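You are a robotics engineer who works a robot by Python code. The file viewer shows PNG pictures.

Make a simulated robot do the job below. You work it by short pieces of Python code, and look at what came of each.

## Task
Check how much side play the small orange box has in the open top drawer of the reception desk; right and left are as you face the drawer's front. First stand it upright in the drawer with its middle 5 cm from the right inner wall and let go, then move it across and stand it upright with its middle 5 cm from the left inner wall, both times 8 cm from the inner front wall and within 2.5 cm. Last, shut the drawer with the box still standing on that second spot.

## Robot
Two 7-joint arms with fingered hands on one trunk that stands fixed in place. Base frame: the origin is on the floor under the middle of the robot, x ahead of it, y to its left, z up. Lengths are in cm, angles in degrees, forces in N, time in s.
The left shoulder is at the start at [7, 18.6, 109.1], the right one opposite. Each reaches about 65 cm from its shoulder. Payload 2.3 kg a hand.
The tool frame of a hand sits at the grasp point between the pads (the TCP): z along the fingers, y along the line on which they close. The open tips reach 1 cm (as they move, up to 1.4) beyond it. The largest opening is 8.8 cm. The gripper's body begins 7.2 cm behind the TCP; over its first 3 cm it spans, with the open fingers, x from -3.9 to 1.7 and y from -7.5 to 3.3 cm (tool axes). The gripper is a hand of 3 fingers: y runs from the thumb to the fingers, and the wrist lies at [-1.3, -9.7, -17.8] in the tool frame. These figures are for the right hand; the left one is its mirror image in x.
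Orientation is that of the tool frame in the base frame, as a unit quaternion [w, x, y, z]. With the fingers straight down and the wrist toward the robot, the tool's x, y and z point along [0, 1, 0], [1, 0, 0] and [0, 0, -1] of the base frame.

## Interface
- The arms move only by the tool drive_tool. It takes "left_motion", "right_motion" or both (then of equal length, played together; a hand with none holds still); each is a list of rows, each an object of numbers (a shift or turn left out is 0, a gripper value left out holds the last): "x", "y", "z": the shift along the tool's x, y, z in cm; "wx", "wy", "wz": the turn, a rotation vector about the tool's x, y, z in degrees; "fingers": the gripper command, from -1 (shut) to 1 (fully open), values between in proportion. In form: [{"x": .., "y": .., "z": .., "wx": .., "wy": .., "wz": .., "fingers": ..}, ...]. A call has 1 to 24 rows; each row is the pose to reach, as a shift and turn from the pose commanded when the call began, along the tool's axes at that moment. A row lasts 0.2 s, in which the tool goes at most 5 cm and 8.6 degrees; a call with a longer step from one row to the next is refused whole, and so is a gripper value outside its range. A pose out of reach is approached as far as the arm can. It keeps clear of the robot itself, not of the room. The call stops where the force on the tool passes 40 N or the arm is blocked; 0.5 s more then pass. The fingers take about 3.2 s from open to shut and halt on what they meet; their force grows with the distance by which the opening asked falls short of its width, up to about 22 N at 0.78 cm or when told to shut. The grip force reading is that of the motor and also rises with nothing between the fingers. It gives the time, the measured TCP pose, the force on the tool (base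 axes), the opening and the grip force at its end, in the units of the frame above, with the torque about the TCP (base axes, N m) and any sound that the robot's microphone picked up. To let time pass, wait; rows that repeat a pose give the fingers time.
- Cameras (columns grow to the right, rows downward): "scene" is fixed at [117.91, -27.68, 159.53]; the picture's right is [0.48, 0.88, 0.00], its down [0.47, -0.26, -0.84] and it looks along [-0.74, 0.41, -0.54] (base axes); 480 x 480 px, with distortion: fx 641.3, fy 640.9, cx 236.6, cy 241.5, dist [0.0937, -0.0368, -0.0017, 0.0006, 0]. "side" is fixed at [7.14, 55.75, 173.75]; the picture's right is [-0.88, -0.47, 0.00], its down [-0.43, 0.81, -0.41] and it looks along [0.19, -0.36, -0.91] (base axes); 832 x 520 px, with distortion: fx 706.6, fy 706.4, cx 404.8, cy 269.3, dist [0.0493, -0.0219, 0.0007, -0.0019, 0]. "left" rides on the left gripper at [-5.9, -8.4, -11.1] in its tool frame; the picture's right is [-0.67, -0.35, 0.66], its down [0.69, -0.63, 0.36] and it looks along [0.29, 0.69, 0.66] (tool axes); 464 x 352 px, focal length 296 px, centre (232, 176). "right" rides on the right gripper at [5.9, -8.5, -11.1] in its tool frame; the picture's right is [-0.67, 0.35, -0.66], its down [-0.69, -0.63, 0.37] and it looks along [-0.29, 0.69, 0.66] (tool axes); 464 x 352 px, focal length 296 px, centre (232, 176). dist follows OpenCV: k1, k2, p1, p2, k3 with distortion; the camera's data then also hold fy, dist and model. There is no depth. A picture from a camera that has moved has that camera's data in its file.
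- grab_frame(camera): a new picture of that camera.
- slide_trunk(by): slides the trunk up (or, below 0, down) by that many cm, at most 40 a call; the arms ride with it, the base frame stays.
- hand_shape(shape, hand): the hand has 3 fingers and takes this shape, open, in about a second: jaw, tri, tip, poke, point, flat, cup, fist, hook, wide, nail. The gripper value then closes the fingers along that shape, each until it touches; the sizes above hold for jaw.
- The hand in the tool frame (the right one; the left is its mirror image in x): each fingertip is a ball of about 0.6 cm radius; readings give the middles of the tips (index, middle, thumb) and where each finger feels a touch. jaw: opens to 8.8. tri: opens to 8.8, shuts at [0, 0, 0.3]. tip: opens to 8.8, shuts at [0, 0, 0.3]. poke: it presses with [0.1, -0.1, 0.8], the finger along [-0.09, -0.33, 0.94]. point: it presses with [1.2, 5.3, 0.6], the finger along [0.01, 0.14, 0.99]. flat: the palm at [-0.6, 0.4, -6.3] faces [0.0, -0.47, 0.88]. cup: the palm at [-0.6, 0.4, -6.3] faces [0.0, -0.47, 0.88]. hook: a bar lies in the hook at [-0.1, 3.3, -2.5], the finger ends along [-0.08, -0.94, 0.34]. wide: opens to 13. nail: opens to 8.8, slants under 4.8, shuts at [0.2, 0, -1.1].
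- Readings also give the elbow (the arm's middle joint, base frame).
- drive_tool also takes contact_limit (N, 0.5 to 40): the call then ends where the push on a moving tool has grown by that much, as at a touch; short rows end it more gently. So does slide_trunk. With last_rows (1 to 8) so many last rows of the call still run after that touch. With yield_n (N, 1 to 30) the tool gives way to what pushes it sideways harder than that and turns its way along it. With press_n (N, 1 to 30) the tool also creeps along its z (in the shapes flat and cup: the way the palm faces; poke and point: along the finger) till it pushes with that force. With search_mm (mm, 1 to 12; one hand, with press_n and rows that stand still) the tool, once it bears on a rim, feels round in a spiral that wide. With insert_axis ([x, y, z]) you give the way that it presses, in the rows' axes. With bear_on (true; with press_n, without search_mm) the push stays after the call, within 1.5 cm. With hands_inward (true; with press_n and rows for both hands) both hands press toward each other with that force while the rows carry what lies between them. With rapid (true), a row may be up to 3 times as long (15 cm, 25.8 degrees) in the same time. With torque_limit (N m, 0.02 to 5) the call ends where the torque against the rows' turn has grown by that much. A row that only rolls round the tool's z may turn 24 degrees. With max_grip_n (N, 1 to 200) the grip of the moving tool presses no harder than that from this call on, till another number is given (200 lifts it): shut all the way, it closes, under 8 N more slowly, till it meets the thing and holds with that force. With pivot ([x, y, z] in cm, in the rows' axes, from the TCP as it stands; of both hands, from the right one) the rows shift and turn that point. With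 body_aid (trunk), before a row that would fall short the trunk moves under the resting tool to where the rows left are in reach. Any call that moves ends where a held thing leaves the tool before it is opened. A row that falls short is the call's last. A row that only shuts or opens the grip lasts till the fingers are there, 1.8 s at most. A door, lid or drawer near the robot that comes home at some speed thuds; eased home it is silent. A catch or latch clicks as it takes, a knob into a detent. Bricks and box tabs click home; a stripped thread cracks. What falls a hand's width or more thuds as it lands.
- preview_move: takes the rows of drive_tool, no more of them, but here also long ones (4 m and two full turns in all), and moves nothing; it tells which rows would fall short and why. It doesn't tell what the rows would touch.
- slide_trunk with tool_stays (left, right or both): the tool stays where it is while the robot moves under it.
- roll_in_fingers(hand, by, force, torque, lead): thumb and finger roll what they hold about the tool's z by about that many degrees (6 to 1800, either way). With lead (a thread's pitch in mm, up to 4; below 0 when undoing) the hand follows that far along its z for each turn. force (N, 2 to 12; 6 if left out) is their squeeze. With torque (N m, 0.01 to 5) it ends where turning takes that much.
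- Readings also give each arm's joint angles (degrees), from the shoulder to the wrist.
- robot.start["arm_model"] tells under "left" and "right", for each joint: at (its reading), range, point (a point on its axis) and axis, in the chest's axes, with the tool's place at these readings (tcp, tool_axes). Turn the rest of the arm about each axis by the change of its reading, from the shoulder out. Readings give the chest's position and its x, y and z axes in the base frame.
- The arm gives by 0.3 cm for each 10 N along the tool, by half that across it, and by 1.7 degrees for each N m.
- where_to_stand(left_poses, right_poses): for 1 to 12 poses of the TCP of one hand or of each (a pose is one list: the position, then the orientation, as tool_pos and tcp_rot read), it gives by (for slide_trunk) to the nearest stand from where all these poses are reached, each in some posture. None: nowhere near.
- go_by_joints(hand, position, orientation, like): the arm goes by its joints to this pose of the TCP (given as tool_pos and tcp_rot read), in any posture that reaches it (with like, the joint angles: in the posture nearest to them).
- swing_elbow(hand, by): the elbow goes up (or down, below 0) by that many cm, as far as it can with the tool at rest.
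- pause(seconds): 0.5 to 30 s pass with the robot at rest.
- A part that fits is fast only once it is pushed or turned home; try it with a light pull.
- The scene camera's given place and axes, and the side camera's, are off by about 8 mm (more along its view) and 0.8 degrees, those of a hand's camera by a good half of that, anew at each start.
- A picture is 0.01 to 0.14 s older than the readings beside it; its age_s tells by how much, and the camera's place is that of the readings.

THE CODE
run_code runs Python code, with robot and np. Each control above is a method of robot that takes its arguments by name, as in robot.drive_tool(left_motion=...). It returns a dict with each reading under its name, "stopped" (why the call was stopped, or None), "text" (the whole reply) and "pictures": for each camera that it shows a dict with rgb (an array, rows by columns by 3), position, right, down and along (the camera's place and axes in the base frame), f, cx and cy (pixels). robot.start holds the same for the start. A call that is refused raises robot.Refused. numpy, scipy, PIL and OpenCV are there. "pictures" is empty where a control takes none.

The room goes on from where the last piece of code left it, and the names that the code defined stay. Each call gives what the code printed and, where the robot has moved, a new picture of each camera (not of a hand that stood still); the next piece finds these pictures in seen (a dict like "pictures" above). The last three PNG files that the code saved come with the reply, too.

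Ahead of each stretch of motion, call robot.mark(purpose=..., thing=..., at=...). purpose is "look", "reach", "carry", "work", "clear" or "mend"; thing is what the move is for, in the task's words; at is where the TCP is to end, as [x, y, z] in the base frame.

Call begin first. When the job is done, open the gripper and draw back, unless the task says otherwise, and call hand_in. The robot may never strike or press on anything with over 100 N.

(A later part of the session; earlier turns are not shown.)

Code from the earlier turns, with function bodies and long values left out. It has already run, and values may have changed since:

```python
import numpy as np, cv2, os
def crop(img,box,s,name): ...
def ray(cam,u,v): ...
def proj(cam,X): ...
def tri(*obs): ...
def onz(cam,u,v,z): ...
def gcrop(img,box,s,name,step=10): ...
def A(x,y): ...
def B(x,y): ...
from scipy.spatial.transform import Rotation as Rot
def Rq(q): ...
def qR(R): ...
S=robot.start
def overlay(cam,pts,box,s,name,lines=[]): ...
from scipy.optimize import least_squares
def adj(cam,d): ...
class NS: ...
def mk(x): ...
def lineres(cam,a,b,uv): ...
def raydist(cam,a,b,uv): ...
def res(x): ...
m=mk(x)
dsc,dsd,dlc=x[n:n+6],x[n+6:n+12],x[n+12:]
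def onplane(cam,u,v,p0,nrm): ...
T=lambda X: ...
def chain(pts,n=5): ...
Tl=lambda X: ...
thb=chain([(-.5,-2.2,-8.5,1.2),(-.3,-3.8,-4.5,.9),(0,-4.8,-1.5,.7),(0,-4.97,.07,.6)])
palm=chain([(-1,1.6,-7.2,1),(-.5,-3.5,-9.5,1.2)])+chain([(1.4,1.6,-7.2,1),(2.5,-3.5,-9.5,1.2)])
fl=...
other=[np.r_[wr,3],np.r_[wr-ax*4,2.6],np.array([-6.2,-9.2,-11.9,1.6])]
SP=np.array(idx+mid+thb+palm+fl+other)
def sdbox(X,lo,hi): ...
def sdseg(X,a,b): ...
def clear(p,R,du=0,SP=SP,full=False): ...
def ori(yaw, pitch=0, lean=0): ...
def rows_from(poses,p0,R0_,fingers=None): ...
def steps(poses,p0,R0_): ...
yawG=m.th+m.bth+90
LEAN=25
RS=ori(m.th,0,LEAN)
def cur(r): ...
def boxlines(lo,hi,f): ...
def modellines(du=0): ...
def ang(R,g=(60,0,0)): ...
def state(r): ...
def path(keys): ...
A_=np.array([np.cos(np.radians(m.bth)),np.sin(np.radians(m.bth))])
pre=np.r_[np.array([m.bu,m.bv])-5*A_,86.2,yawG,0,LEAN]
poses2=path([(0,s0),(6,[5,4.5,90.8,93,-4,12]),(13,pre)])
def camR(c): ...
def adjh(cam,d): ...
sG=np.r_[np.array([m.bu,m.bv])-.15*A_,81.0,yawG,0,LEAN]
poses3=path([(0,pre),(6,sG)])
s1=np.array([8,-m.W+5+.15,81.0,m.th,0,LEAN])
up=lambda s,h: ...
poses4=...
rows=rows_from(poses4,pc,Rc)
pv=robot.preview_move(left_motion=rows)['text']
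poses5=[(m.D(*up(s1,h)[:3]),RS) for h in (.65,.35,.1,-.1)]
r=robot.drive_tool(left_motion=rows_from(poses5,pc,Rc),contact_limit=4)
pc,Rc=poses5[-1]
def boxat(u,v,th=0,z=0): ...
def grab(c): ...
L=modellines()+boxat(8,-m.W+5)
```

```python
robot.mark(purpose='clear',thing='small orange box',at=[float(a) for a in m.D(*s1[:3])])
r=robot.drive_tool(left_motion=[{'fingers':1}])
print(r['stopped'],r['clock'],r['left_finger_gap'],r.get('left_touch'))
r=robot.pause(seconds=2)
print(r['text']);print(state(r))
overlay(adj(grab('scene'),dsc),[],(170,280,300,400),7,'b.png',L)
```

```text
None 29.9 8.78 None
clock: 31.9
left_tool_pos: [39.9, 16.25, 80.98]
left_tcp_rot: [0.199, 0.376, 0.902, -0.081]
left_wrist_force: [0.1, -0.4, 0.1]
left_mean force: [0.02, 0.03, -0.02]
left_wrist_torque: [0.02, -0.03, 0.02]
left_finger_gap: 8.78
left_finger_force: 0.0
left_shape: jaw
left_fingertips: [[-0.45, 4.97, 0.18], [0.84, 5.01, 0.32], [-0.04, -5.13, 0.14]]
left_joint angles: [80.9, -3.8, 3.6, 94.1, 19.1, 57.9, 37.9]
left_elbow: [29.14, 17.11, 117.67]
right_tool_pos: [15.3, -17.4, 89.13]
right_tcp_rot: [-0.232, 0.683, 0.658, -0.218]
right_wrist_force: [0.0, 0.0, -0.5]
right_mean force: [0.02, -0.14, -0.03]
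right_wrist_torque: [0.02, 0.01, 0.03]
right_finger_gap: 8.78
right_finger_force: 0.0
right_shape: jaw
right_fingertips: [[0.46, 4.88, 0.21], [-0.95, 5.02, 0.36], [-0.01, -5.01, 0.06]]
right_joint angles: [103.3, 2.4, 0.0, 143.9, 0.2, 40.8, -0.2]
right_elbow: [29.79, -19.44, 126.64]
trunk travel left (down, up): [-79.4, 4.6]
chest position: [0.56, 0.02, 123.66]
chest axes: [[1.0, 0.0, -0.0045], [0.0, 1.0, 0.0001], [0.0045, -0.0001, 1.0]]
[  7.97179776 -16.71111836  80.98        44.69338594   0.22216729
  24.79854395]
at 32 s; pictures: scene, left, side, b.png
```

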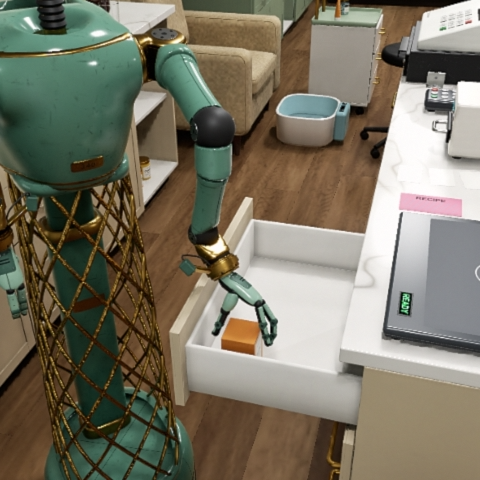

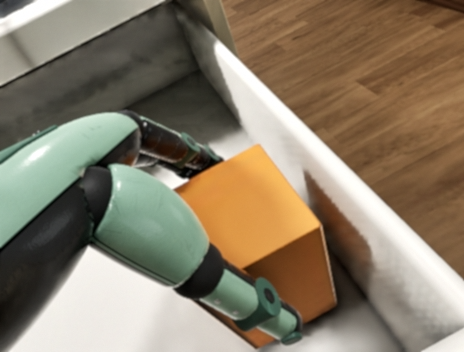

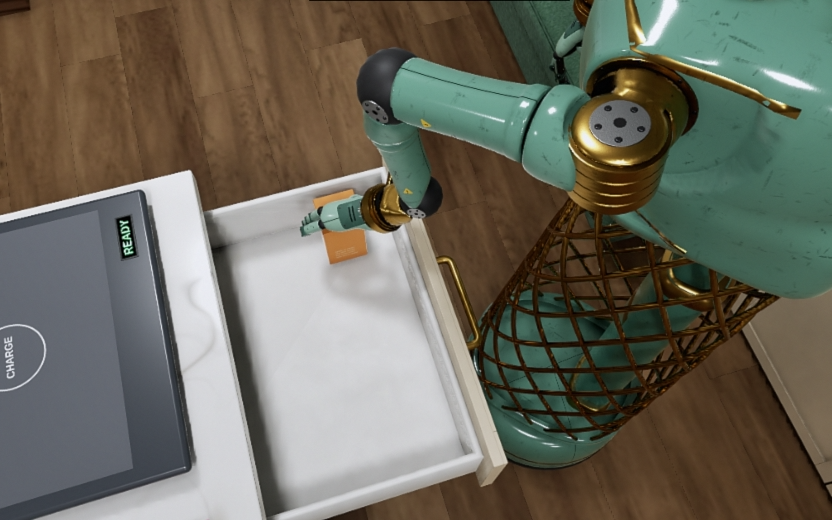

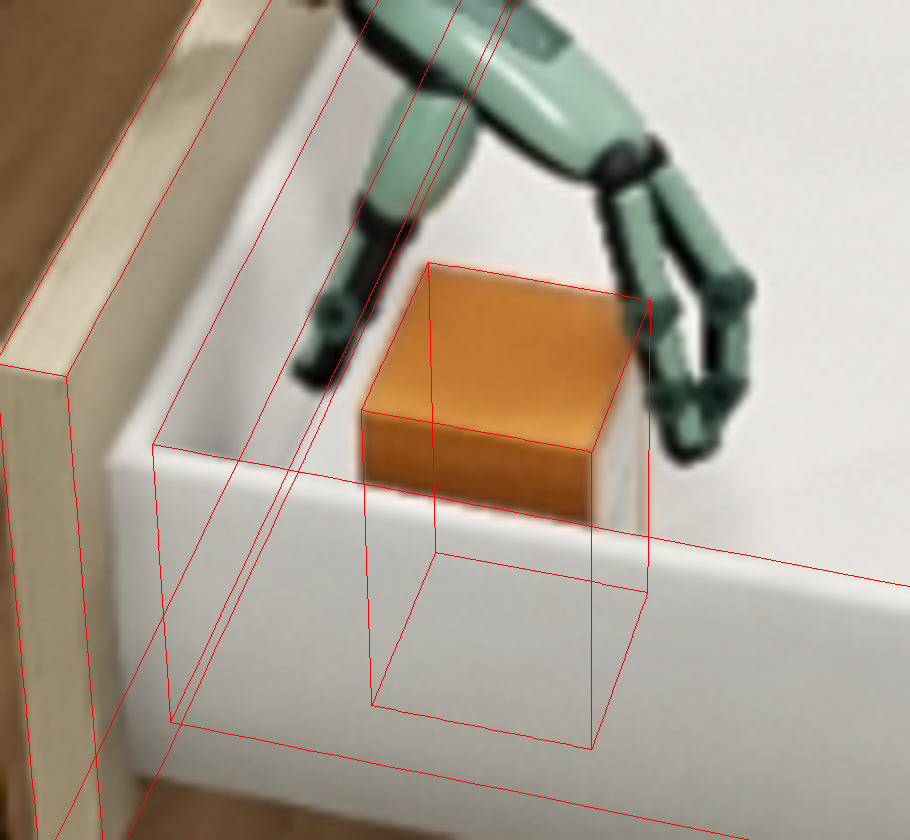

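```python
pc,Rc=m.D(*s1[:3]),RS
s2=np.array([8,m.W-5+.1,81.0,m.th,0,LEAN])
poses6=path([(0,s1),(3,s1+[.1,1.5,1.6,0,0,0]),(9,[8.8,0,83.2,m.th,0,LEAN]),(15,s2+[.1,-1.3,1.7,0,0,0]),(18,up(s2,1))])
print(steps(poses6,pc,Rc),[min(clear(*q).values()) for q in poses6])
rows=rows_from(poses6,pc,Rc)
pv=robot.preview_move(left_motion=rows)['text'];print(pv)
assert 'every row is in reach' in pv
robot.mark(purpose='reach',thing='small orange box',at=[float(a) for a in pc])
r=robot.drive_tool(left_motion=[{'fingers':-1}],max_grip_n=10)
print(r['stopped'],r['left_finger_gap'],r['left_finger_force'],r.get('left_touch'))
assert 5.3<r['left_finger_gap']<6.1 and r['left_finger_force']>8
robot.mark(purpose='carry',thing='small orange box',at=[float(a) for a in m.D(*s2[:3])])
r=robot.drive_tool(left_motion=rows)
pc,Rc=poses6[-1]
print(r['text']);print(state(r))
L=modellines()+boxat(8,m.W-5,0,1)
overlay(adj(grab('scene'),dsc),[],(220,170,350,300),7,'b.png',L)
overlay(adj(grab('side'),dsd),[],(350,370,490,510),7,'c.png',L)
```

```text
[(0.43, 0.0), (0.91, 0.0), (0.89, 0.0), (1.32, 0.0), (2.18, 0.0), (2.76, 0.0), (3.05, 0.0), (3.06, 0.0), (2.79, 0.0), (2.83, 0.0), (3.17, 0.0), (3.19, 0.0), (2.88, 0.0), (2.24, 0.0), (1.29, 0.0), (0.69, 0.0), (0.57, 0.0), (0.24, 0.0)] [2.45, 2.48, 2.57, 2.68, 2.85, 3.04, 3.21, 3.33, 3.38, 3.34, 3.21, 3.04, 2.86, 2.7, 2.59, 2.5, 2.45, 2.43]
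every row is in reach
left fingertips at the last pose, as now bent (base frame): [[20.1, 43.1, 82.1], [19.3, 44.0, 81.4], [12.7, 36.4, 81.9]]
None 5.67 10.0 [[-0.56, 3.16, 0.28], [0.95, 3.13, 0.29], [0.0, -3.01, 0.12]]
clock: 38.1
left_tool_pos: [16.27, 40.0, 82.16]
left_tcp_rot: [0.199, 0.375, 0.902, -0.081]
left_wrist_force: [-0.2, -0.8, -1.8]
left_wrist_torque: [0.0, -0.02, 0.01]
left_finger_gap: 5.65
left_finger_force: 10.1
left_shape: jaw
left_fingertips: [[-0.44, 3.54, 0.3], [0.9, 3.48, 0.31], [0.07, -3.32, 0.2]]
left_touch: [[-0.5, 3.07, 0.27], [0.92, 3.04, 0.27], [0.03, -2.98, 0.26]]
left_joint angles: [48.8, 36.9, -19.8, 94.5, -26.5, 97.0, 63.6]
left_elbow: [18.64, 32.81, 110.32]
right_tool_pos: [15.39, -17.27, 89.06]
right_tcp_rot: [-0.231, 0.683, 0.658, -0.219]
right_wrist_force: [-0.4, -0.2, 0.2]
right_wrist_torque: [0.0, -0.03, -0.02]
right_finger_gap: 8.78
right_finger_force: 0.0
right_shape: jaw
right_fingertips: [[0.46, 4.88, 0.21], [-0.95, 5.02, 0.36], [-0.01, -5.01, 0.06]]
right_joint angles: [103.4, 2.6, -0.2, 143.6, -0.1, 40.2, -0.3]
right_elbow: [29.67, -19.72, 126.71]
left joints allow a turn about the tool's z of: [80.0, -190.0]
trunk travel left (down, up): [-79.4, 4.6]
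chest position: [0.41, 0.27, 123.73]
chest axes: [[1.0, 0.0, -0.003], [0.0, 1.0, -0.0022], [0.003, 0.0022, 1.0]]
[ 7.94804484 16.79169996 82.16       44.80712595  0.19723898 24.80819671]
at 38 s; pictures: scene, left, side, b.png, c.png
```

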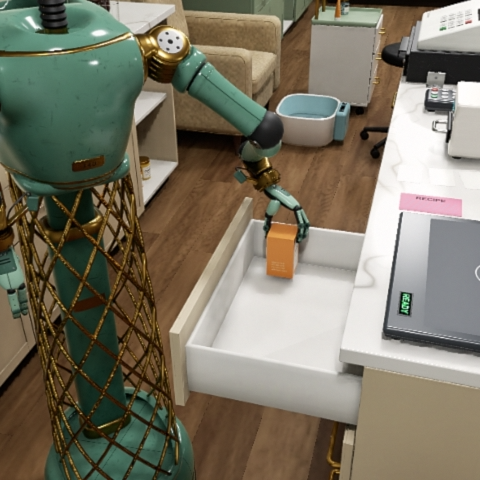

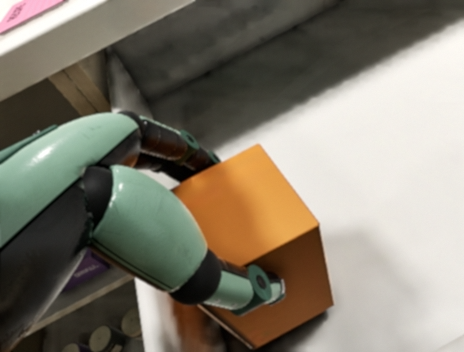

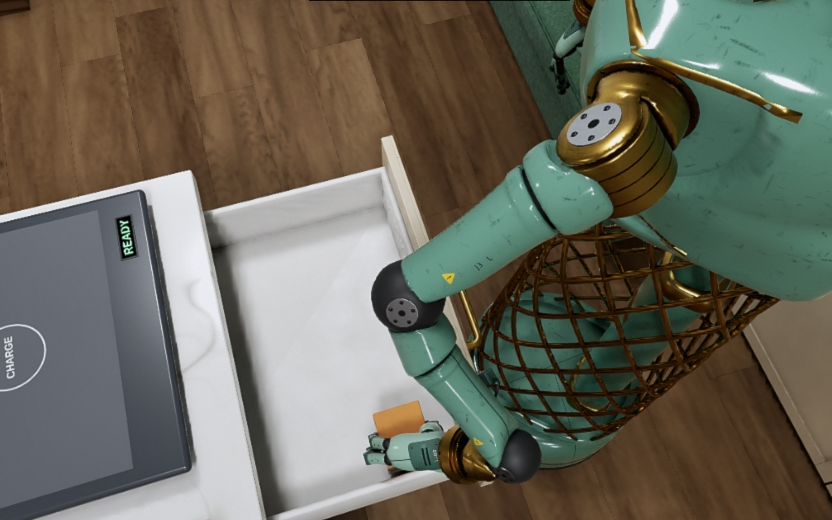

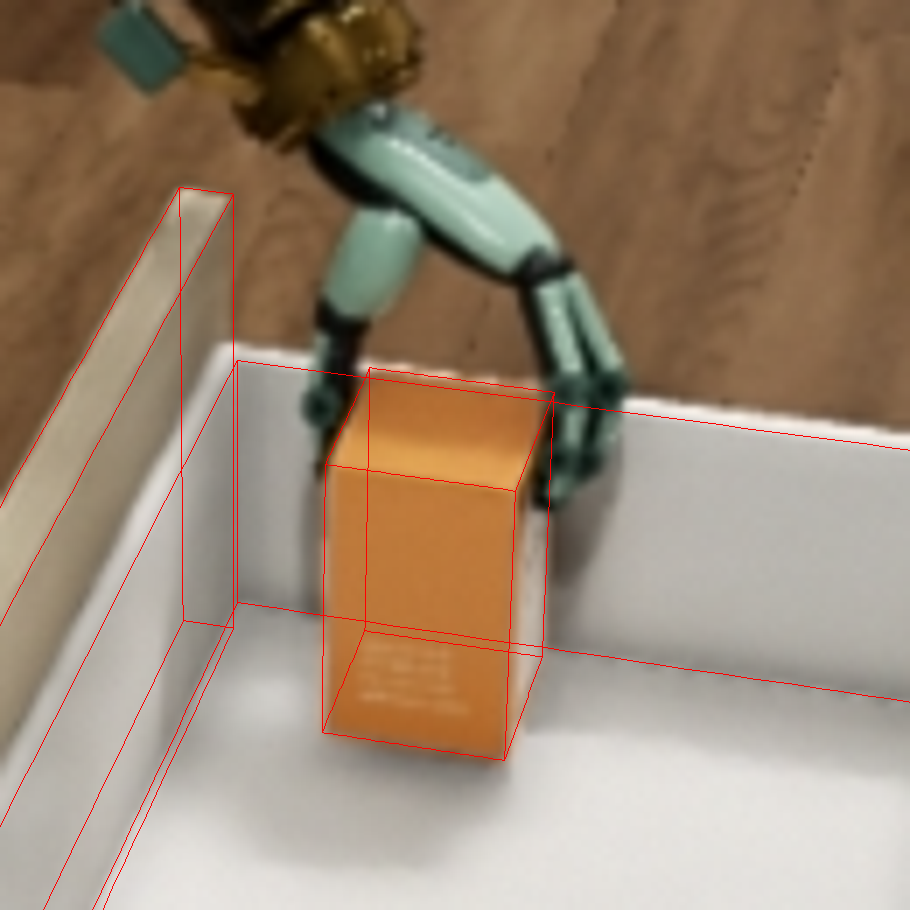

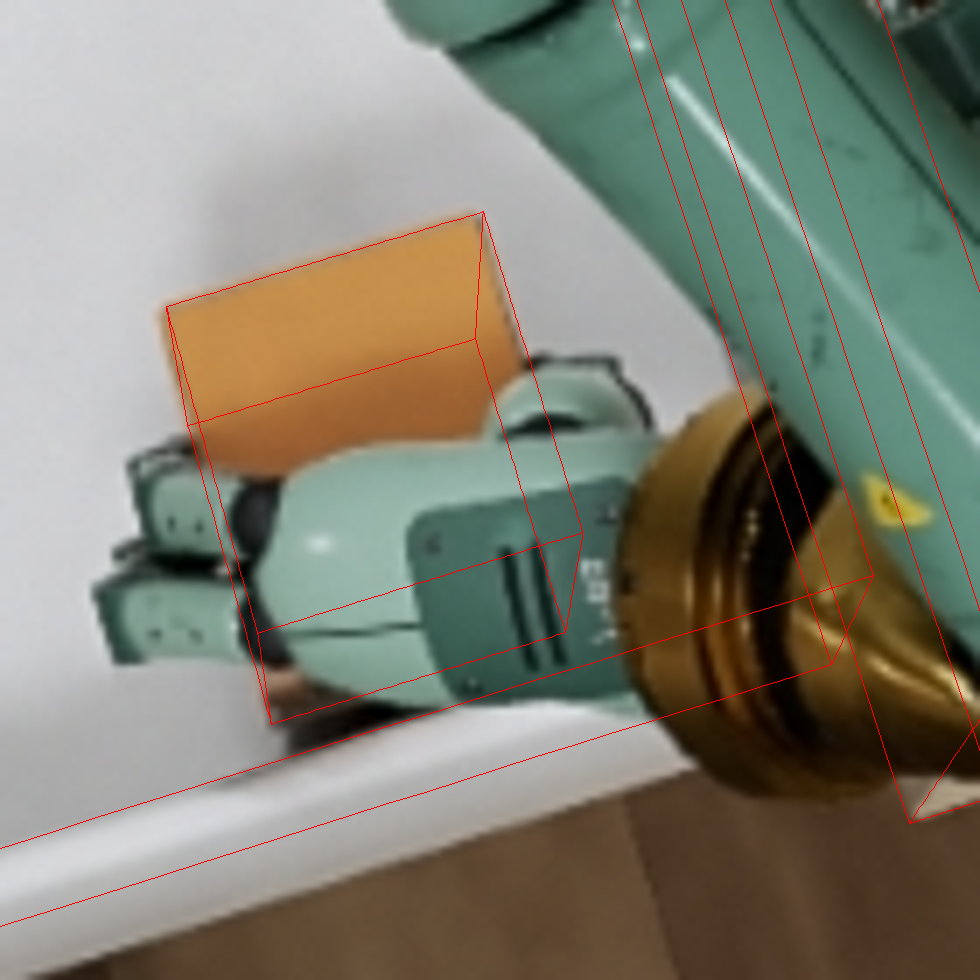

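```python
poses7=[(m.D(*up(s2,h)[:3]),RS) for h in (.6,.25,0,-.2)]
r=robot.drive_tool(left_motion=rows_from(poses7,pc,Rc),contact_limit=4)
print(r['stopped'],r['left_wrist_force'],state(r))
assert r['stopped'] or r['left_wrist_force'][2]>-0.5
robot.mark(purpose='clear',thing='small orange box',at=[float(a) for a in m.D(*s2[:3])])
r=robot.drive_tool(left_motion=[{'fingers':1}])
print(r['text']);print(state(r))
L=modellines()+boxat(8,m.W-5)
overlay(adj(grab('scene'),dsc),[],(220,170,350,300),7,'b.png',L)
overlay(adj(grab('side'),dsd),[],(350,370,490,510),7,'c.png',L)
```

```text
stopped in row 4 (left hand): the force on the tool changed by as much as was asked; the commanded pose now lies on the row's line, as far along as the tool got [-0.6, 0.7, 0.9] [ 7.80662422 16.79124152 81.01       44.78222618  0.3110075  24.76513752]
clock: 41.1
left_tool_pos: [16.18, 39.89, 80.97]
left_tcp_rot: [0.2, 0.376, 0.901, -0.081]
left_wrist_force: [-0.7, -0.2, -0.5]
left_mean force: [-0.14, -0.16, 0.37]
left_wrist_torque: [-0.01, 0.02, 0.01]
left_finger_gap: 8.56
left_finger_force: 0.1
left_shape: jaw
left_fingertips: [[-0.47, 4.87, 0.23], [0.85, 5.0, 0.37], [-0.01, -5.07, 0.11]]
left_joint angles: [46.4, 36.5, -17.6, 91.1, -25.5, 95.1, 63.6]
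left_elbow: [18.53, 33.12, 109.47]
right_tool_pos: [15.38, -17.28, 89.06]
right_tcp_rot: [-0.231, 0.683, 0.658, -0.219]
right_wrist_force: [-0.5, 0.1, 0.0]
right_mean force: [-0.07, 0.08, 0.05]
right_wrist_torque: [0.0, 0.01, -0.02]
right_finger_gap: 8.78
right_finger_force: 0.2
right_shape: jaw
right_fingertips: [[0.46, 4.88, 0.21], [-0.95, 5.02, 0.36], [-0.01, -5.01, 0.06]]
right_joint angles: [103.5, 2.6, -0.2, 143.5, 0.0, 40.1, -0.3]
right_elbow: [29.92, -19.57, 126.71]
left joints allow a turn about the tool's z of: [70.0, -190.0]
trunk travel left (down, up): [-79.4, 4.6]
chest position: [0.28, 0.26, 123.64]
chest axes: [[1.0, 0.0, -0.0028], [0.0, 1.0, -0.0018], [0.0028, 0.0018, 1.0]]
[ 7.80667007 16.77709946 80.97       44.63508502  0.28046821 24.92442302]
at 41 s; pictures: scene, left, side, b.png, c.png
```

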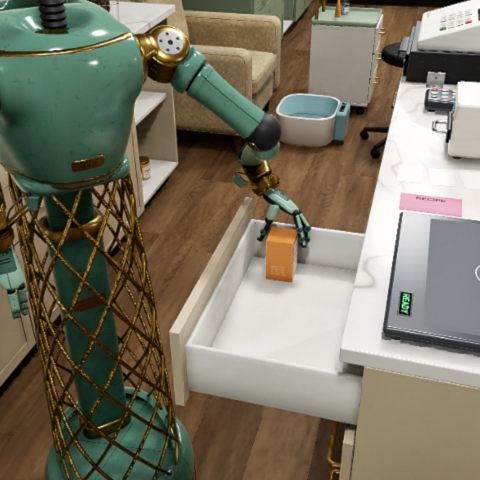

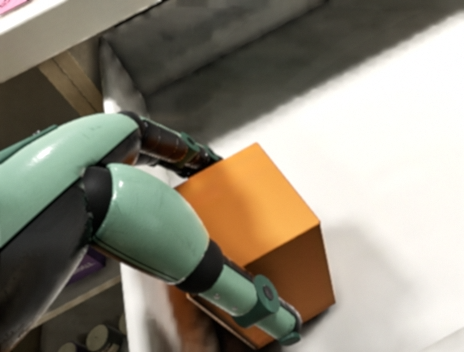

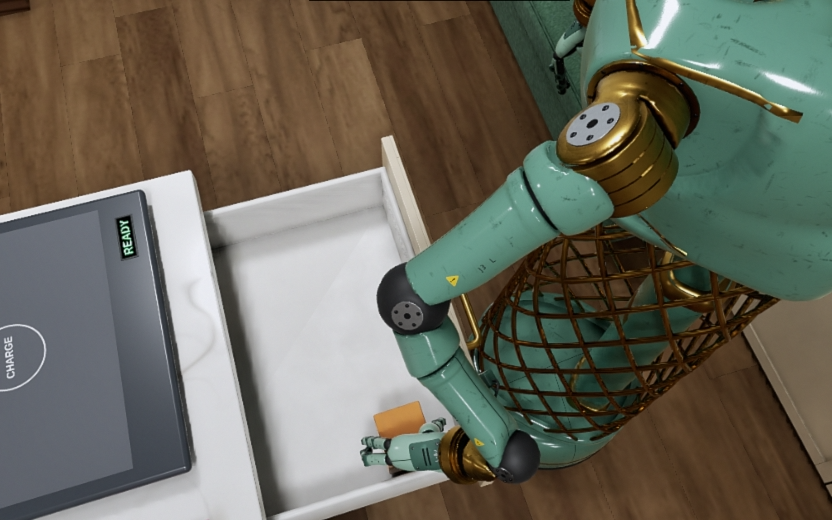

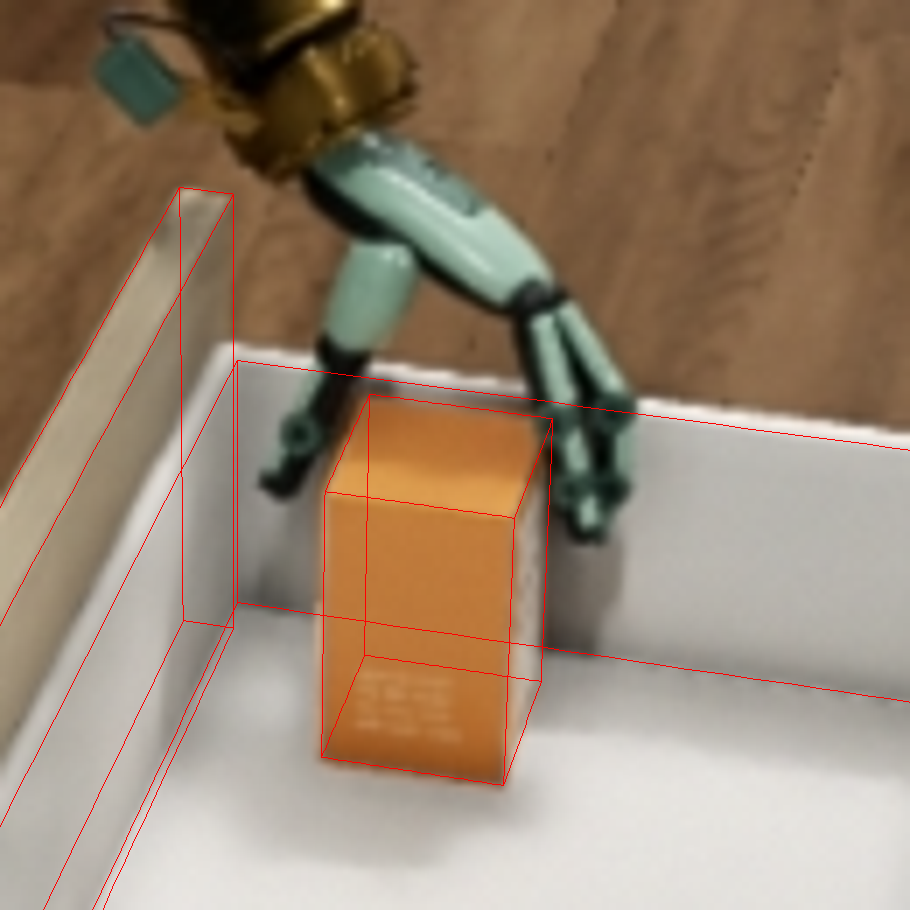

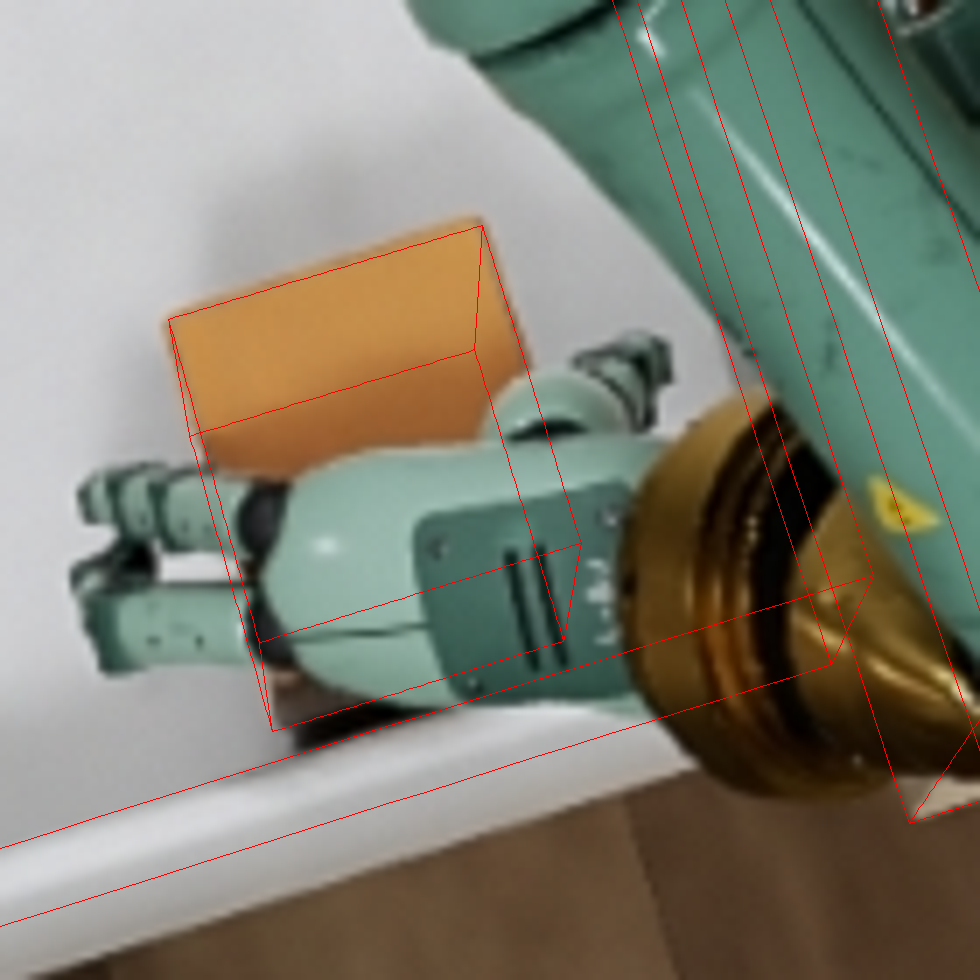

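```python
AM=S['arm_model']['left']
def fk(q,r):
    Cc=np.array(r['chest position']);Ca=np.array(r['chest axes']).T
    Rm=np.eye(3);t=np.zeros(3);pts=[]
    for i in range(7):
        a=np.array(AM['axis'][i]);pt=np.array(AM['point'][i]);pts.append(Cc+Ca@(Rm@pt+t))
        Ri=Rot.from_rotvec(a*np.radians(q[i]-AM['at'][i])).as_matrix()
        t=t+Rm@(pt-Ri@pt);Rm=Rm@Ri
    return Cc+Ca@(Rm@np.array(AM['tcp'])+t),Ca@Rm@np.array(AM['tool_axes']).T,pts
def follow(poses,r):
    q=np.array(r['left_joint angles']);lo,hi=np.array(AM['range']).T;out=[]
    for p_,R_ in poses:
        def f(z):
            a,b,_=fk(z,r);return np.r_[a-p_,np.degrees(Rot.from_matrix(b.T@R_).as_rotvec())*.3,(z-q)*.005]
        s=least_squares(f,np.clip(q,lo+.01,hi-.01),bounds=(lo,hi));q=s.x;out.append((q,np.abs(s.fun[:6]).max(),fk(q,r)[2][3]))
    return out
idxS=chain([(-.85,2.25,-6.6,.75),(-.57,2.3,-2.4,.7),(-.47,1.3,-.6,.65),(-.47,.6,.3,.6)],8)
midS=chain([(.9,2.5,-6.5,.75),(1.05,3.1,-2.2,.7),(1,1.7,-.45,.65),(.91,.6,.3,.6)],8)
SPS=np.array(idxS+midS+thb+palm+fl+other)
pc,Rc=m.D(*s2[:3]),RS
sP=np.array([-8.3,14.5,78.8,m.th,-5,10])
poses8=path([(0,s2),(3,s2+[0,0,4.5,0,0,0]),(6,[5.5,16.7,89.7,m.th,-2,22]),(10,[-5,16.2,90,m.th,-6,17]),(13,[-8.9,15.6,87.5,m.th,-7,14]),(18,sP)])
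fing8=[None]*3+[-1]*15
Cp=np.array([1.05,3.1,-2.2]);c0=m.inv(poses8[-1][0]+poses8[-1][1]@Cp);print(c0)
def cpath(keys): return [(p_-R_@Cp,R_) for p_,R_ in path(keys)]
k0=np.r_[c0,sP[3:]];k1=np.r_[24.8,c0[1:],m.th,15,10]
poses9=cpath([(0,k0),(4,k0+[2.2,0,0,0,1,0]),(20,k1-[3,0,0,0,1.5,0]),(24,k1)])
k2=k1+[3.6,0,0,0,0,0];poses10=cpath([(0,k1),(1,k2)])
allp=poses8+poses9+poses10
for i,((p_,R_),(q,e,el),st) in enumerate(zip(allp,follow(allp,r),steps(allp,pc,Rc))):
    du=max(0,m.inv(p_+R_@Cp)[0]+.7+m.t+m.tp) if i>=18 else 0
    print(i,st,np.round(m.inv(p_),1),np.round(q),round(e,2),np.round(el),clear(p_,R_,du,SP if i<11 else SPS))
print(robot.preview_move(left_motion=rows_from(poses8+poses9[5::6]+poses10,pc,Rc))['text'])
```

```text
[-5.0200538  15.86770366 80.50992387]
0 (0.84, 0.0) [ 8.  16.9 81.8] [ 49.  37. -20.  94. -27.  95.  64.] 0.0 [ 19.  33. 110.] {'panel': 3.04, 'bar': 10.83, 'walls': 2.43, 'desk': 12.6}
1 (1.84, 0.0) [ 8.  16.9 83.7] [ 53.  37. -24.  99. -28.  99.  64.] 0.0 [ 20.  33. 111.] {'panel': 3.35, 'bar': 11.55, 'walls': 2.82, 'desk': 12.31}
2 (1.81, 0.0) [ 8.  16.9 85.5] [ 56.  37. -27. 104. -30. 101.  64.] 0.0 [ 20.  33. 112.] {'panel': 3.35, 'bar': 12.45, 'walls': 3.95, 'desk': 12.18}
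3 (1.74, 0.6) [ 7.6 16.8 87.2] [ 59.  37. -31. 109. -31. 104.  64.] 0.0 [ 21.  33. 113.] {'panel': 3.01, 'bar': 13.32, 'walls': 5.17, 'desk': 12.48}
4 (1.91, 1.4) [ 6.7 16.8 88.9] [ 62.  36. -35. 116. -33. 108.  63.] 0.0 [ 22.  33. 113.] {'panel': 2.89, 'bar': 14.15, 'walls': 6.47, 'desk': 13.4}
5 (1.46, 1.5) [ 5.5 16.7 89.7] [ 62.  35. -36. 120. -33. 110.  61.] 0.0 [ 22.  33. 113.] {'panel': 2.9, 'bar': 14.49, 'walls': 7.17, 'desk': 14.58}
6 (2.02, 1.5) [ 3.5 16.6 89.8] [ 60.  34. -34. 124. -33. 113.  57.] 0.0 [ 22.  33. 113.] {'panel': 2.8, 'bar': 14.31, 'walls': 7.39, 'desk': 16.58}
7 (3.0, 1.8) [ 0.5 16.5 89.9] [ 58.  38. -29. 128. -37. 115.  47.] 0.0 [ 20.  34. 113.] {'panel': 3.37, 'bar': 14.35, 'walls': 7.76, 'desk': 19.57}
8 (3.12, 1.7) [-2.6 16.4 90. ] [ 55.  45. -22. 131. -42. 115.  35.] 0.0 [ 19.  35. 113.] {'panel': 3.44, 'bar': 14.09, 'walls': 6.73, 'desk': 22.67}
9 (2.38, 1.4) [-5.  16.2 90. ] [ 51.  49. -16. 133. -45. 115.  26.] 0.0 [ 17.  36. 113.] {'panel': 1.9, 'bar': 13.35, 'walls': 6.3, 'desk': 25.03}
10 (1.83, 1.2) [-6.8 16.  89.6] [ 46.  51.  -8. 134. -46. 115.  19.] 0.0 [ 15.  37. 112.] {'panel': 1.3, 'bar': 12.67, 'walls': 5.93, 'desk': 26.77}
11 (1.79, 1.1) [-8.3 15.8 88.6] [ 40.  51.  -1. 133. -45. 115.  16.] 0.0 [ 14.  37. 111.] {'panel': 3.36, 'bar': 12.19, 'walls': 7.99, 'desk': 30.49}
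12 (1.32, 0.9) [-8.9 15.6 87.5] [ 37.  50.   4. 131. -41. 114.  15.] 0.0 [ 14.  36. 110.] {'panel': 2.97, 'bar': 11.26, 'walls': 7.58, 'desk': 31.12}
13 (1.63, 1.0) [-8.8 15.4 85.9] [ 36.  48.   7. 128. -37. 112.  15.] 0.0 [ 14.  36. 110.] {'panel': 2.15, 'bar': 9.92, 'walls': 6.37, 'desk': 31.06}
14 (2.27, 1.2) [-8.7 15.1 83.6] [ 34.  46.  12. 123. -32. 108.  16.] 0.0 [ 14.  35. 109.] {'panel': 1.9, 'bar': 8.25, 'walls': 4.78, 'desk': 30.96}
15 (2.34, 1.1) [-8.5 14.8 81.3] [ 32.  44.  16. 118. -28. 104.  16.] 0.0 [ 14.  34. 108.] {'panel': 1.74, 'bar': 6.84, 'walls': 3.7, 'desk': 30.88}
16 (1.83, 0.9) [-8.4 14.6 79.5] [ 31.  42.  19. 113. -25. 101.  17.] 0.0 [ 14.  33. 107.] {'panel': 1.61, 'bar': 6.1, 'walls': 3.46, 'desk': 30.85}
17 (0.74, 0.3) [-8.3 14.5 78.8] [ 30.  41.  20. 111. -24. 100.  17.] 0.0 [ 14.  33. 107.] {'panel': 1.55, 'bar': 5.91, 'walls': 3.41, 'desk': 30.85}
18 (0.21, 0.1) [-8.1 14.5 78.8] [ 30.  41.  20. 111. -24. 100.  17.] 0.0 [ 14.  33. 107.] {'panel': 1.35, 'bar': 5.87, 'walls': 3.2, 'desk': 30.66}
19 (0.53, 0.2) [-7.6 14.5 78.8] [ 31.  42.  19. 111. -24.  99.  17.] 0.0 [ 14.  33. 107.] {'panel': 0.82, 'bar': 5.8, 'walls': 2.68, 'desk': 30.15}
20 (0.72, 0.3) [-6.8 14.5 78.8] [ 33.  42.  19. 110. -24.  98.  17.] 0.0 [ 14.  34. 108.] {'panel': 0.11, 'bar': 5.77, 'walls': 1.97, 'desk': 29.47}
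21 (0.77, 0.4) [-6.1 14.5 78.7] [ 34.  43.  18. 110. -24.  97.  17.] 0.0 [ 15.  34. 108.] {'panel': 0.0, 'bar': 5.77, 'walls': 1.85, 'desk': 28.74}
22 (0.89, 0.5) [-5.2 14.5 78.7] [ 36.  44.  17. 110. -25.  96.  18.] 0.0 [ 15.  34. 109.] {'panel': -0.0, 'bar': 5.76, 'walls': 1.85, 'desk': 27.9}
23 (1.14, 0.7) [-4.  14.5 78.7] [ 38.  45.  17. 110. -25.  94.  18.] 0.0 [ 15.  35. 109.] {'panel': 0.0, 'bar': 5.76, 'walls': 1.85, 'desk': 26.85}
24 (1.36, 0.9) [-2.7 14.5 78.6] [ 40.  46.  16. 109. -25.  93.  18.] 0.0 [ 16.  35. 110.] {'panel': -0.0, 'bar': 5.75, 'walls': 1.85, 'desk': 25.6}
25 (1.54, 1.1) [-1.1 14.5 78.6] [ 42.  47.  15. 108. -25.  91.  18.] 0.0 [ 16.  35. 110.] {'panel': 0.0, 'bar': 5.74, 'walls': 1.85, 'desk': 24.19}
26 (1.69, 1.2) [ 0.5 14.4 78.5] [ 44.  48.  14. 106. -25.  88.  19.] 0.0 [ 16.  36. 111.] {'panel': 0.0, 'bar': 5.72, 'walls': 1.85, 'desk': 22.64}
27 (1.8, 1.3) [ 2.3 14.4 78.4] [ 47.  49.  14. 105. -25.  86.  19.] 0.0 [ 16.  36. 112.] {'panel': 0.0, 'bar': 5.71, 'walls': 1.85, 'desk': 20.99}
28 (1.89, 1.4) [ 4.2 14.4 78.4] [ 49.  50.  13. 103. -25.  83.  19.] 0.0 [ 17.  36. 112.] {'panel': 0.0, 'bar': 5.7, 'walls': 1.85, 'desk': 19.27}
29 (1.94, 1.4) [ 6.2 14.4 78.3] [ 51.  51.  12. 100. -24.  81.  20.] 0.0 [ 17.  36. 113.] {'panel': 0.0, 'bar': 5.69, 'walls': 1.85, 'desk': 17.5}
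30 (1.95, 1.4) [ 8.1 14.4 78.2] [ 52.  52.  12.  97. -24.  78.  21.] 0.0 [ 17.  36. 113.] {'panel': 0.0, 'bar': 5.68, 'walls': 1.85, 'desk': 15.74}
31 (1.93, 1.4) [10.  14.4 78.2] [ 54.  52.  12.  94. -24.  76.  21.] 0.0 [ 17.  36. 113.] {'panel': -0.0, 'bar': 5.67, 'walls': 1.85, 'desk': 14.0}
32 (1.88, 1.3) [11.9 14.4 78.1] [ 55.  52.  12.  91. -23.  73.  22.] 0.0 [ 17.  36. 113.] {'panel': -0.0, 'bar': 5.66, 'walls': 1.85, 'desk': 12.33}
33 (1.79, 1.3) [13.7 14.4 78. ] [ 55.  52.  12.  87. -23.  70.  23.] 0.0 [ 17.  36. 113.] {'panel': -0.0, 'bar': 5.65, 'walls': 1.85, 'desk': 10.75}
34 (1.67, 1.2) [15.4 14.4 78. ] [ 55.  52.  13.  84. -23.  68.  24.] 0.0 [ 18.  36. 113.] {'panel': -0.0, 'bar': 5.64, 'walls': 1.85, 'desk': 9.28}
35 (1.51, 1.0) [16.9 14.3 77.9] [ 55.  51.  13.  80. -23.  65.  25.] 0.0 [ 18.  36. 113.] {'panel': -0.0, 'bar': 5.64, 'walls': 1.85, 'desk': 7.97}
36 (1.32, 0.8) [18.2 14.3 77.9] [ 55.  51.  13.  77. -22.  63.  26.] 0.0 [ 18.  36. 113.] {'panel': -0.0, 'bar': 5.63, 'walls': 1.85, 'desk': 6.83}
37 (1.09, 0.6) [19.3 14.3 77.9] [ 54.  51.  14.  74. -22.  61.  27.] 0.0 [ 18.  36. 113.] {'panel': -0.0, 'bar': 5.63, 'walls': 1.85, 'desk': 5.9}
38 (1.03, 0.5) [20.3 14.3 77.9] [ 54.  50.  14.  71. -22.  59.  28.] 0.0 [ 18.  36. 113.] {'panel': -0.0, 'bar': 5.63, 'walls': 1.85, 'desk': 5.05}
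39 (1.0, 0.5) [21.3 14.3 77.8] [ 53.  50.  14.  68. -22.  57.  29.] 0.0 [ 18.  36. 113.] {'panel': -0.0, 'bar': 5.62, 'walls': 1.85, 'desk': 4.25}
40 (0.75, 0.4) [22.1 14.3 77.8] [ 53.  49.  15.  65. -22.  56.  30.] 0.0 [ 18.  36. 113.] {'panel': -0.0, 'bar': 5.62, 'walls': 1.85, 'desk': 3.68}
41 (0.3, 0.1) [22.4 14.3 77.8] [ 52.  49.  15.  64. -22.  55.  30.] 0.0 [ 18.  36. 112.] {'panel': -0.0, 'bar': 5.62, 'walls': 1.85, 'desk': 3.47}
42 (3.6, 0.0) [26.  14.3 77.8] [ 49.  47.  16.  50. -25.  45.  37.] 0.0 [ 17.  35. 111.] {'panel': -0.0, 'bar': 5.62, 'walls': 1.85, 'desk': 1.12}
every row is in reach
left fingertips at the last pose, as now bent (base frame): [[34.4, 54.1, 79.0], [33.5, 55.1, 78.6], [27.5, 47.3, 76.4]]
at 41 s; pictures: scene, side
```

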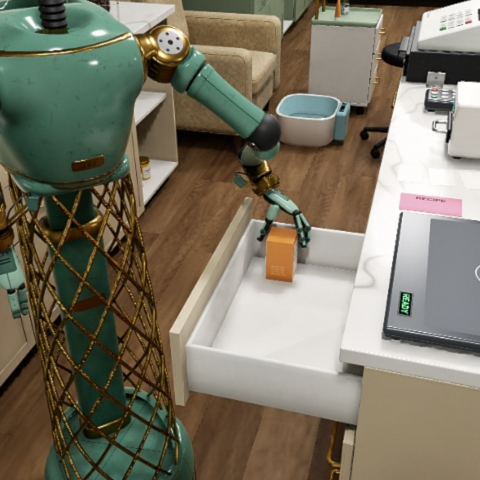

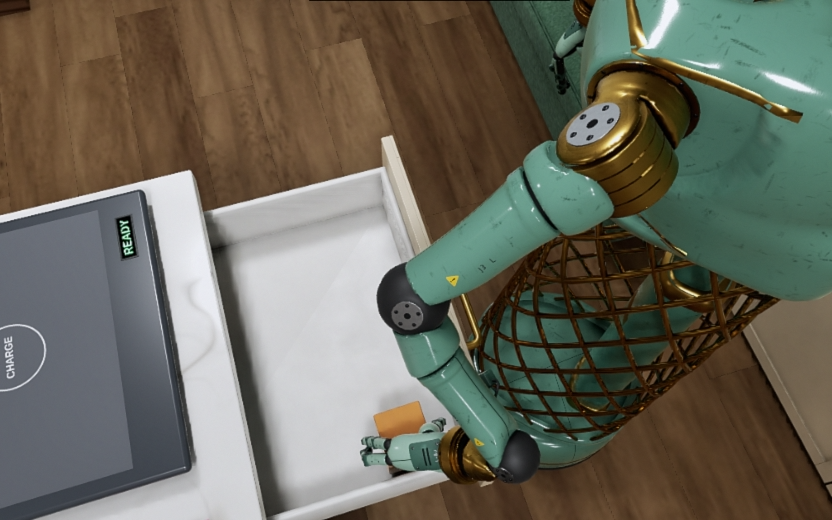

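```python
sP=np.array([-8.3,14.5,77.3,m.th,-5,6])
poses8=path([(0,s2),(3,s2+[0,0,4.3,0,0,-1]),(6,[5.5,16.9,89.8,m.th,-7,17]),(10,[-5,16.9,90.5,m.th,-15,10]),(13,[-9.1,16.4,87.8,m.th,-13,8]),(18,sP)])
fo=follow(poses8,r)
for i,((p_,R_),(q,e,el),st) in enumerate(zip(poses8,fo,steps(poses8,pc,Rc))):
    print(i,st,np.round(q),round(e,2),min(clear(p_,R_,0,SP).values()),min(clear(p_,R_,0,SPS).values()))
fing8=[None]*4+[-1]*14
rows=rows_from(poses8,pc,Rc,fing8)
pv=robot.preview_move(left_motion=rows)['text'];print(pv)
assert 'every row is in reach' in pv and max(q[5] for q,_,_ in fo)<113 and max(q[3] for q,_,_ in fo)<142 and min(min(clear(*q).values()) for q in poses8[:12])>.6
robot.mark(purpose='reach',thing='top drawer',at=[float(a) for a in poses8[-1][0]])
r=robot.drive_tool(left_motion=rows)
pc,Rc=poses8[-1]
print(r['text']);print(state(r))
overlay(adj(grab('scene'),dsc),[],(190,150,350,300),6,'b.png',L)
overlay(adj(grab('side'),dsd),[],(350,340,600,510),4,'c.png',L)
```

```text
0 (0.79, 0.1) [ 49.  37. -20.  93. -26.  95.  64.] 0.0 2.43 2.43
1 (1.74, 0.4) [ 53.  37. -23.  99. -28.  98.  64.] 0.0 2.75 2.75
2 (1.77, 0.5) [ 57.  37. -27. 104. -29. 101.  63.] 0.0 3.35 3.35
3 (1.79, 2.1) [ 61.  35. -33. 111. -31. 103.  63.] 0.0 3.0 3.0
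4 (2.0, 4.0) [ 64.  32. -39. 118. -33. 104.  63.] 0.0 3.03 3.03
5 (1.55, 3.8) [ 66.  30. -42. 123. -35. 104.  63.] 0.0 3.39 3.39
6 (2.02, 3.2) [ 65.  28. -43. 127. -36. 106.  60.] 0.0 3.61 3.61
7 (2.99, 3.3) [ 62.  27. -41. 132. -36. 109.  56.] 0.0 4.32 3.06
8 (3.12, 2.7) [ 58.  27. -37. 137. -35. 112.  51.] 0.0 3.21 2.64
9 (2.41, 1.5) [ 54.  28. -32. 140. -33. 115.  45.] 0.0 1.68 3.05
10 (1.9, 0.9) [ 52.  33. -24. 140. -34. 115.  36.] 0.0 1.17 3.39
11 (1.9, 1.0) [ 48.  36. -16. 139. -32. 115.  30.] 0.0 0.57 3.51
12 (1.43, 1.1) [ 45.  36. -10. 137. -28. 115.  28.] 0.0 0.42 3.05
13 (1.91, 1.5) [ 43.  35.  -5. 133. -24. 112.  27.] 0.0 -0.12 2.16
14 (2.75, 2.1) [ 41.  34.   1. 126. -18. 108.  27.] 0.0 -0.4 1.86
15 (2.87, 2.2) [ 38.  31.   7. 118. -13. 104.  26.] 0.0 -0.55 1.75
16 (2.26, 1.7) [ 35.  29.  10. 111. -10. 101.  26.] 0.0 -0.67 1.61
17 (0.92, 0.7) [ 34.  29.  12. 108.  -9. 100.  26.] 0.0 -0.72 1.55
every row is in reach
left fingertips at the last pose, as now bent (base frame): [[10.2, 29.9, 76.6], [9.3, 30.9, 76.3], [2.7, 23.3, 77.5]]
Traceback (most recent call last):
  File "code23", line 10, in <module>
    assert 'every row is in reach' in pv and max(q[5] for q,_,_ in fo)<113 and max(q[3] for q,_,_ in fo)<142 and min(min(clear(*q).values()) for q in poses8[:12])>.6
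           ^^^^^^^^^^^^^^^^^^^^^^^^^^^^^^^^^^^^^^^^^^^^^^^^^^^^^^^^^^^^^^^^^^^^^^^^^^^^^^^^^^^^^^^^^^^^^^^^^^^^^^^^^^^^^^^^^^^^^^^^^^^^^^^^^^^^^^^^^^^^^^^^^^^^^^^^^^
AssertionError
at 41 s; pictures: scene, side
```

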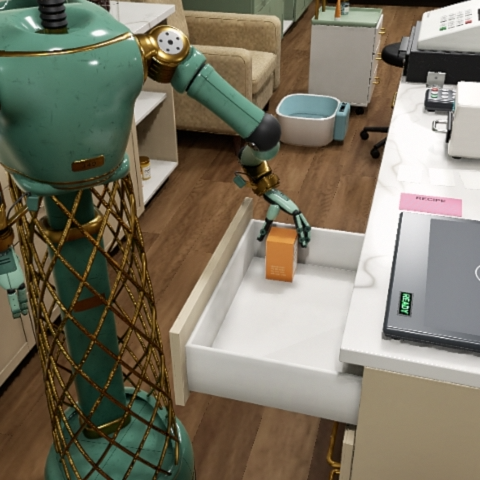

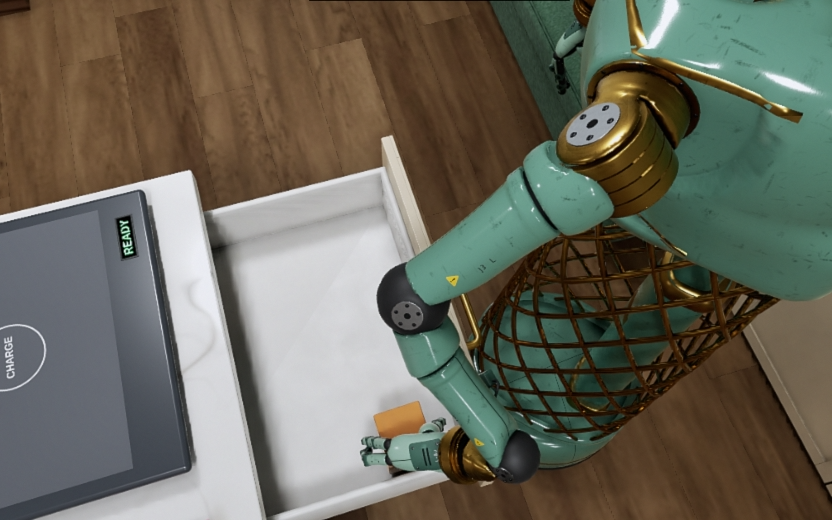

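```python
def mk8(yw,pi_,le):
    return path([(0,s2),(3,s2+[0,0,4.3,0,0,-1]),(6,[5.5,16.9,89.8,m.th+.35*yw,.4*pi_,25+.5*(le-25)]),(10,[-5.2,16.9,90.8,m.th+yw,pi_,le]),(13,[-9.7,16.4,88,m.th+.9*yw,.9*pi_,le-2]),(19,sP)])
for yw,pi_,le in [(0,-22,14),(15,-15,14),(-15,-15,14),(15,-22,14),(-15,-22,14),(0,-25,18),(25,-15,18)]:
    ps=mk8(yw,pi_,le);fo=follow(ps,r);Q=np.array([q for q,_,_ in fo])
    cl=[min(clear(*q,0,SP+(SPS-SP)*np.clip((i-4)/18,0,1)).values()) for i,q in enumerate(ps)]
    print(yw,pi_,le,np.round(Q.max(0)),min(cl),np.max(steps(ps,pc,Rc),0))
```

```text
0 -22 14 [ 65.  37.   7. 137.  -4. 115.  65.] 0.99 [3.18 4.6 ]
15 -15 14 [ 66.  44.  13. 141. -10. 115.  64.] 1.03 [3.18 4.  ]
-15 -15 14 [ 63.  38.  16. 135. -13. 115.  64.] 0.99 [3.18 5.2 ]
15 -22 14 [ 67.  37.   6. 140.  -3. 113.  67.] 1.01 [3.18 4.8 ]
-15 -22 14 [ 63.  37.   9. 135.  -6. 115.  64.] 0.97 [3.18 6.3 ]
0 -25 18 [ 64.  37.   7. 133.  -4. 115.  66.] 0.98 [3.18 5.  ]
25 -15 18 [ 66.  49.  15. 140. -12. 115.  66.] 1.04 [3.18 5.7 ]
at 41 s; pictures: none, as the robot has not moved
```

```python
poses8=mk8(12,-23,14)
rows=rows_from(poses8,pc,Rc,[None]*3+[-1]*16)
pv=robot.preview_move(left_motion=rows)['text'];print(pv)
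assert 'every row is in reach' in pv
robot.mark(purpose='reach',thing='top drawer',at=[float(a) for a in poses8[-1][0]])
r=robot.drive_tool(left_motion=rows)
pc,Rc=poses8[-1]
print(r['text']);print(state(r))
overlay(adj(grab('scene'),dsc),[],(190,150,350,300),6,'b.png',L)
overlay(adj(grab('side'),dsd),[],(350,340,600,510),4,'c.png',L)
```

```text
every row is in reach
left fingertips at the last pose, as now bent (base frame): [[10.2, 29.9, 76.6], [9.3, 30.9, 76.3], [2.7, 23.3, 77.5]]
clock: 45.4
left_tool_pos: [6.33, 26.8, 77.18]
left_tcp_rot: [0.033, 0.384, 0.921, -0.06]
left_wrist_force: [-0.2, 0.3, -0.5]
left_wrist_torque: [0.03, 0.0, -0.02]
left_finger_gap: 0.01
left_finger_force: 3.4
left_shape: jaw
left_fingertips: [[-0.6, 0.35, 0.33], [0.95, 0.19, 0.32], [-0.06, -0.58, 0.33]]
left_joint angles: [29.6, 36.8, 21.1, 107.3, -16.8, 98.2, 16.5]
left_elbow: [14.35, 31.35, 106.39]
right_tool_pos: [15.38, -17.29, 89.06]
right_tcp_rot: [-0.231, 0.683, 0.658, -0.219]
right_wrist_force: [0.1, -0.2, 0.3]
right_wrist_torque: [-0.02, -0.03, -0.03]
right_finger_gap: 8.78
right_finger_force: 0.0
right_shape: jaw
right_fingertips: [[0.46, 4.88, 0.21], [-0.95, 5.02, 0.36], [-0.01, -5.01, 0.06]]
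right_joint angles: [103.6, 2.3, 0.0, 143.5, 0.3, 39.9, -0.2]
right_elbow: [29.87, -19.52, 126.54]
left joints allow a turn about the tool's z of: [190.0, -240.0]
trunk travel left (down, up): [-79.4, 4.6]
chest position: [0.36, 0.14, 123.61]
chest axes: [[1.0, 0.0, -0.0023], [0.0, 1.0, -0.0011], [0.0023, 0.0011, 1.0]]
[-8.40684748 14.43350204 77.18       44.99706731 -4.91243389  6.13230929]
at 45 s; pictures: scene, left, side, b.png, c.png
```

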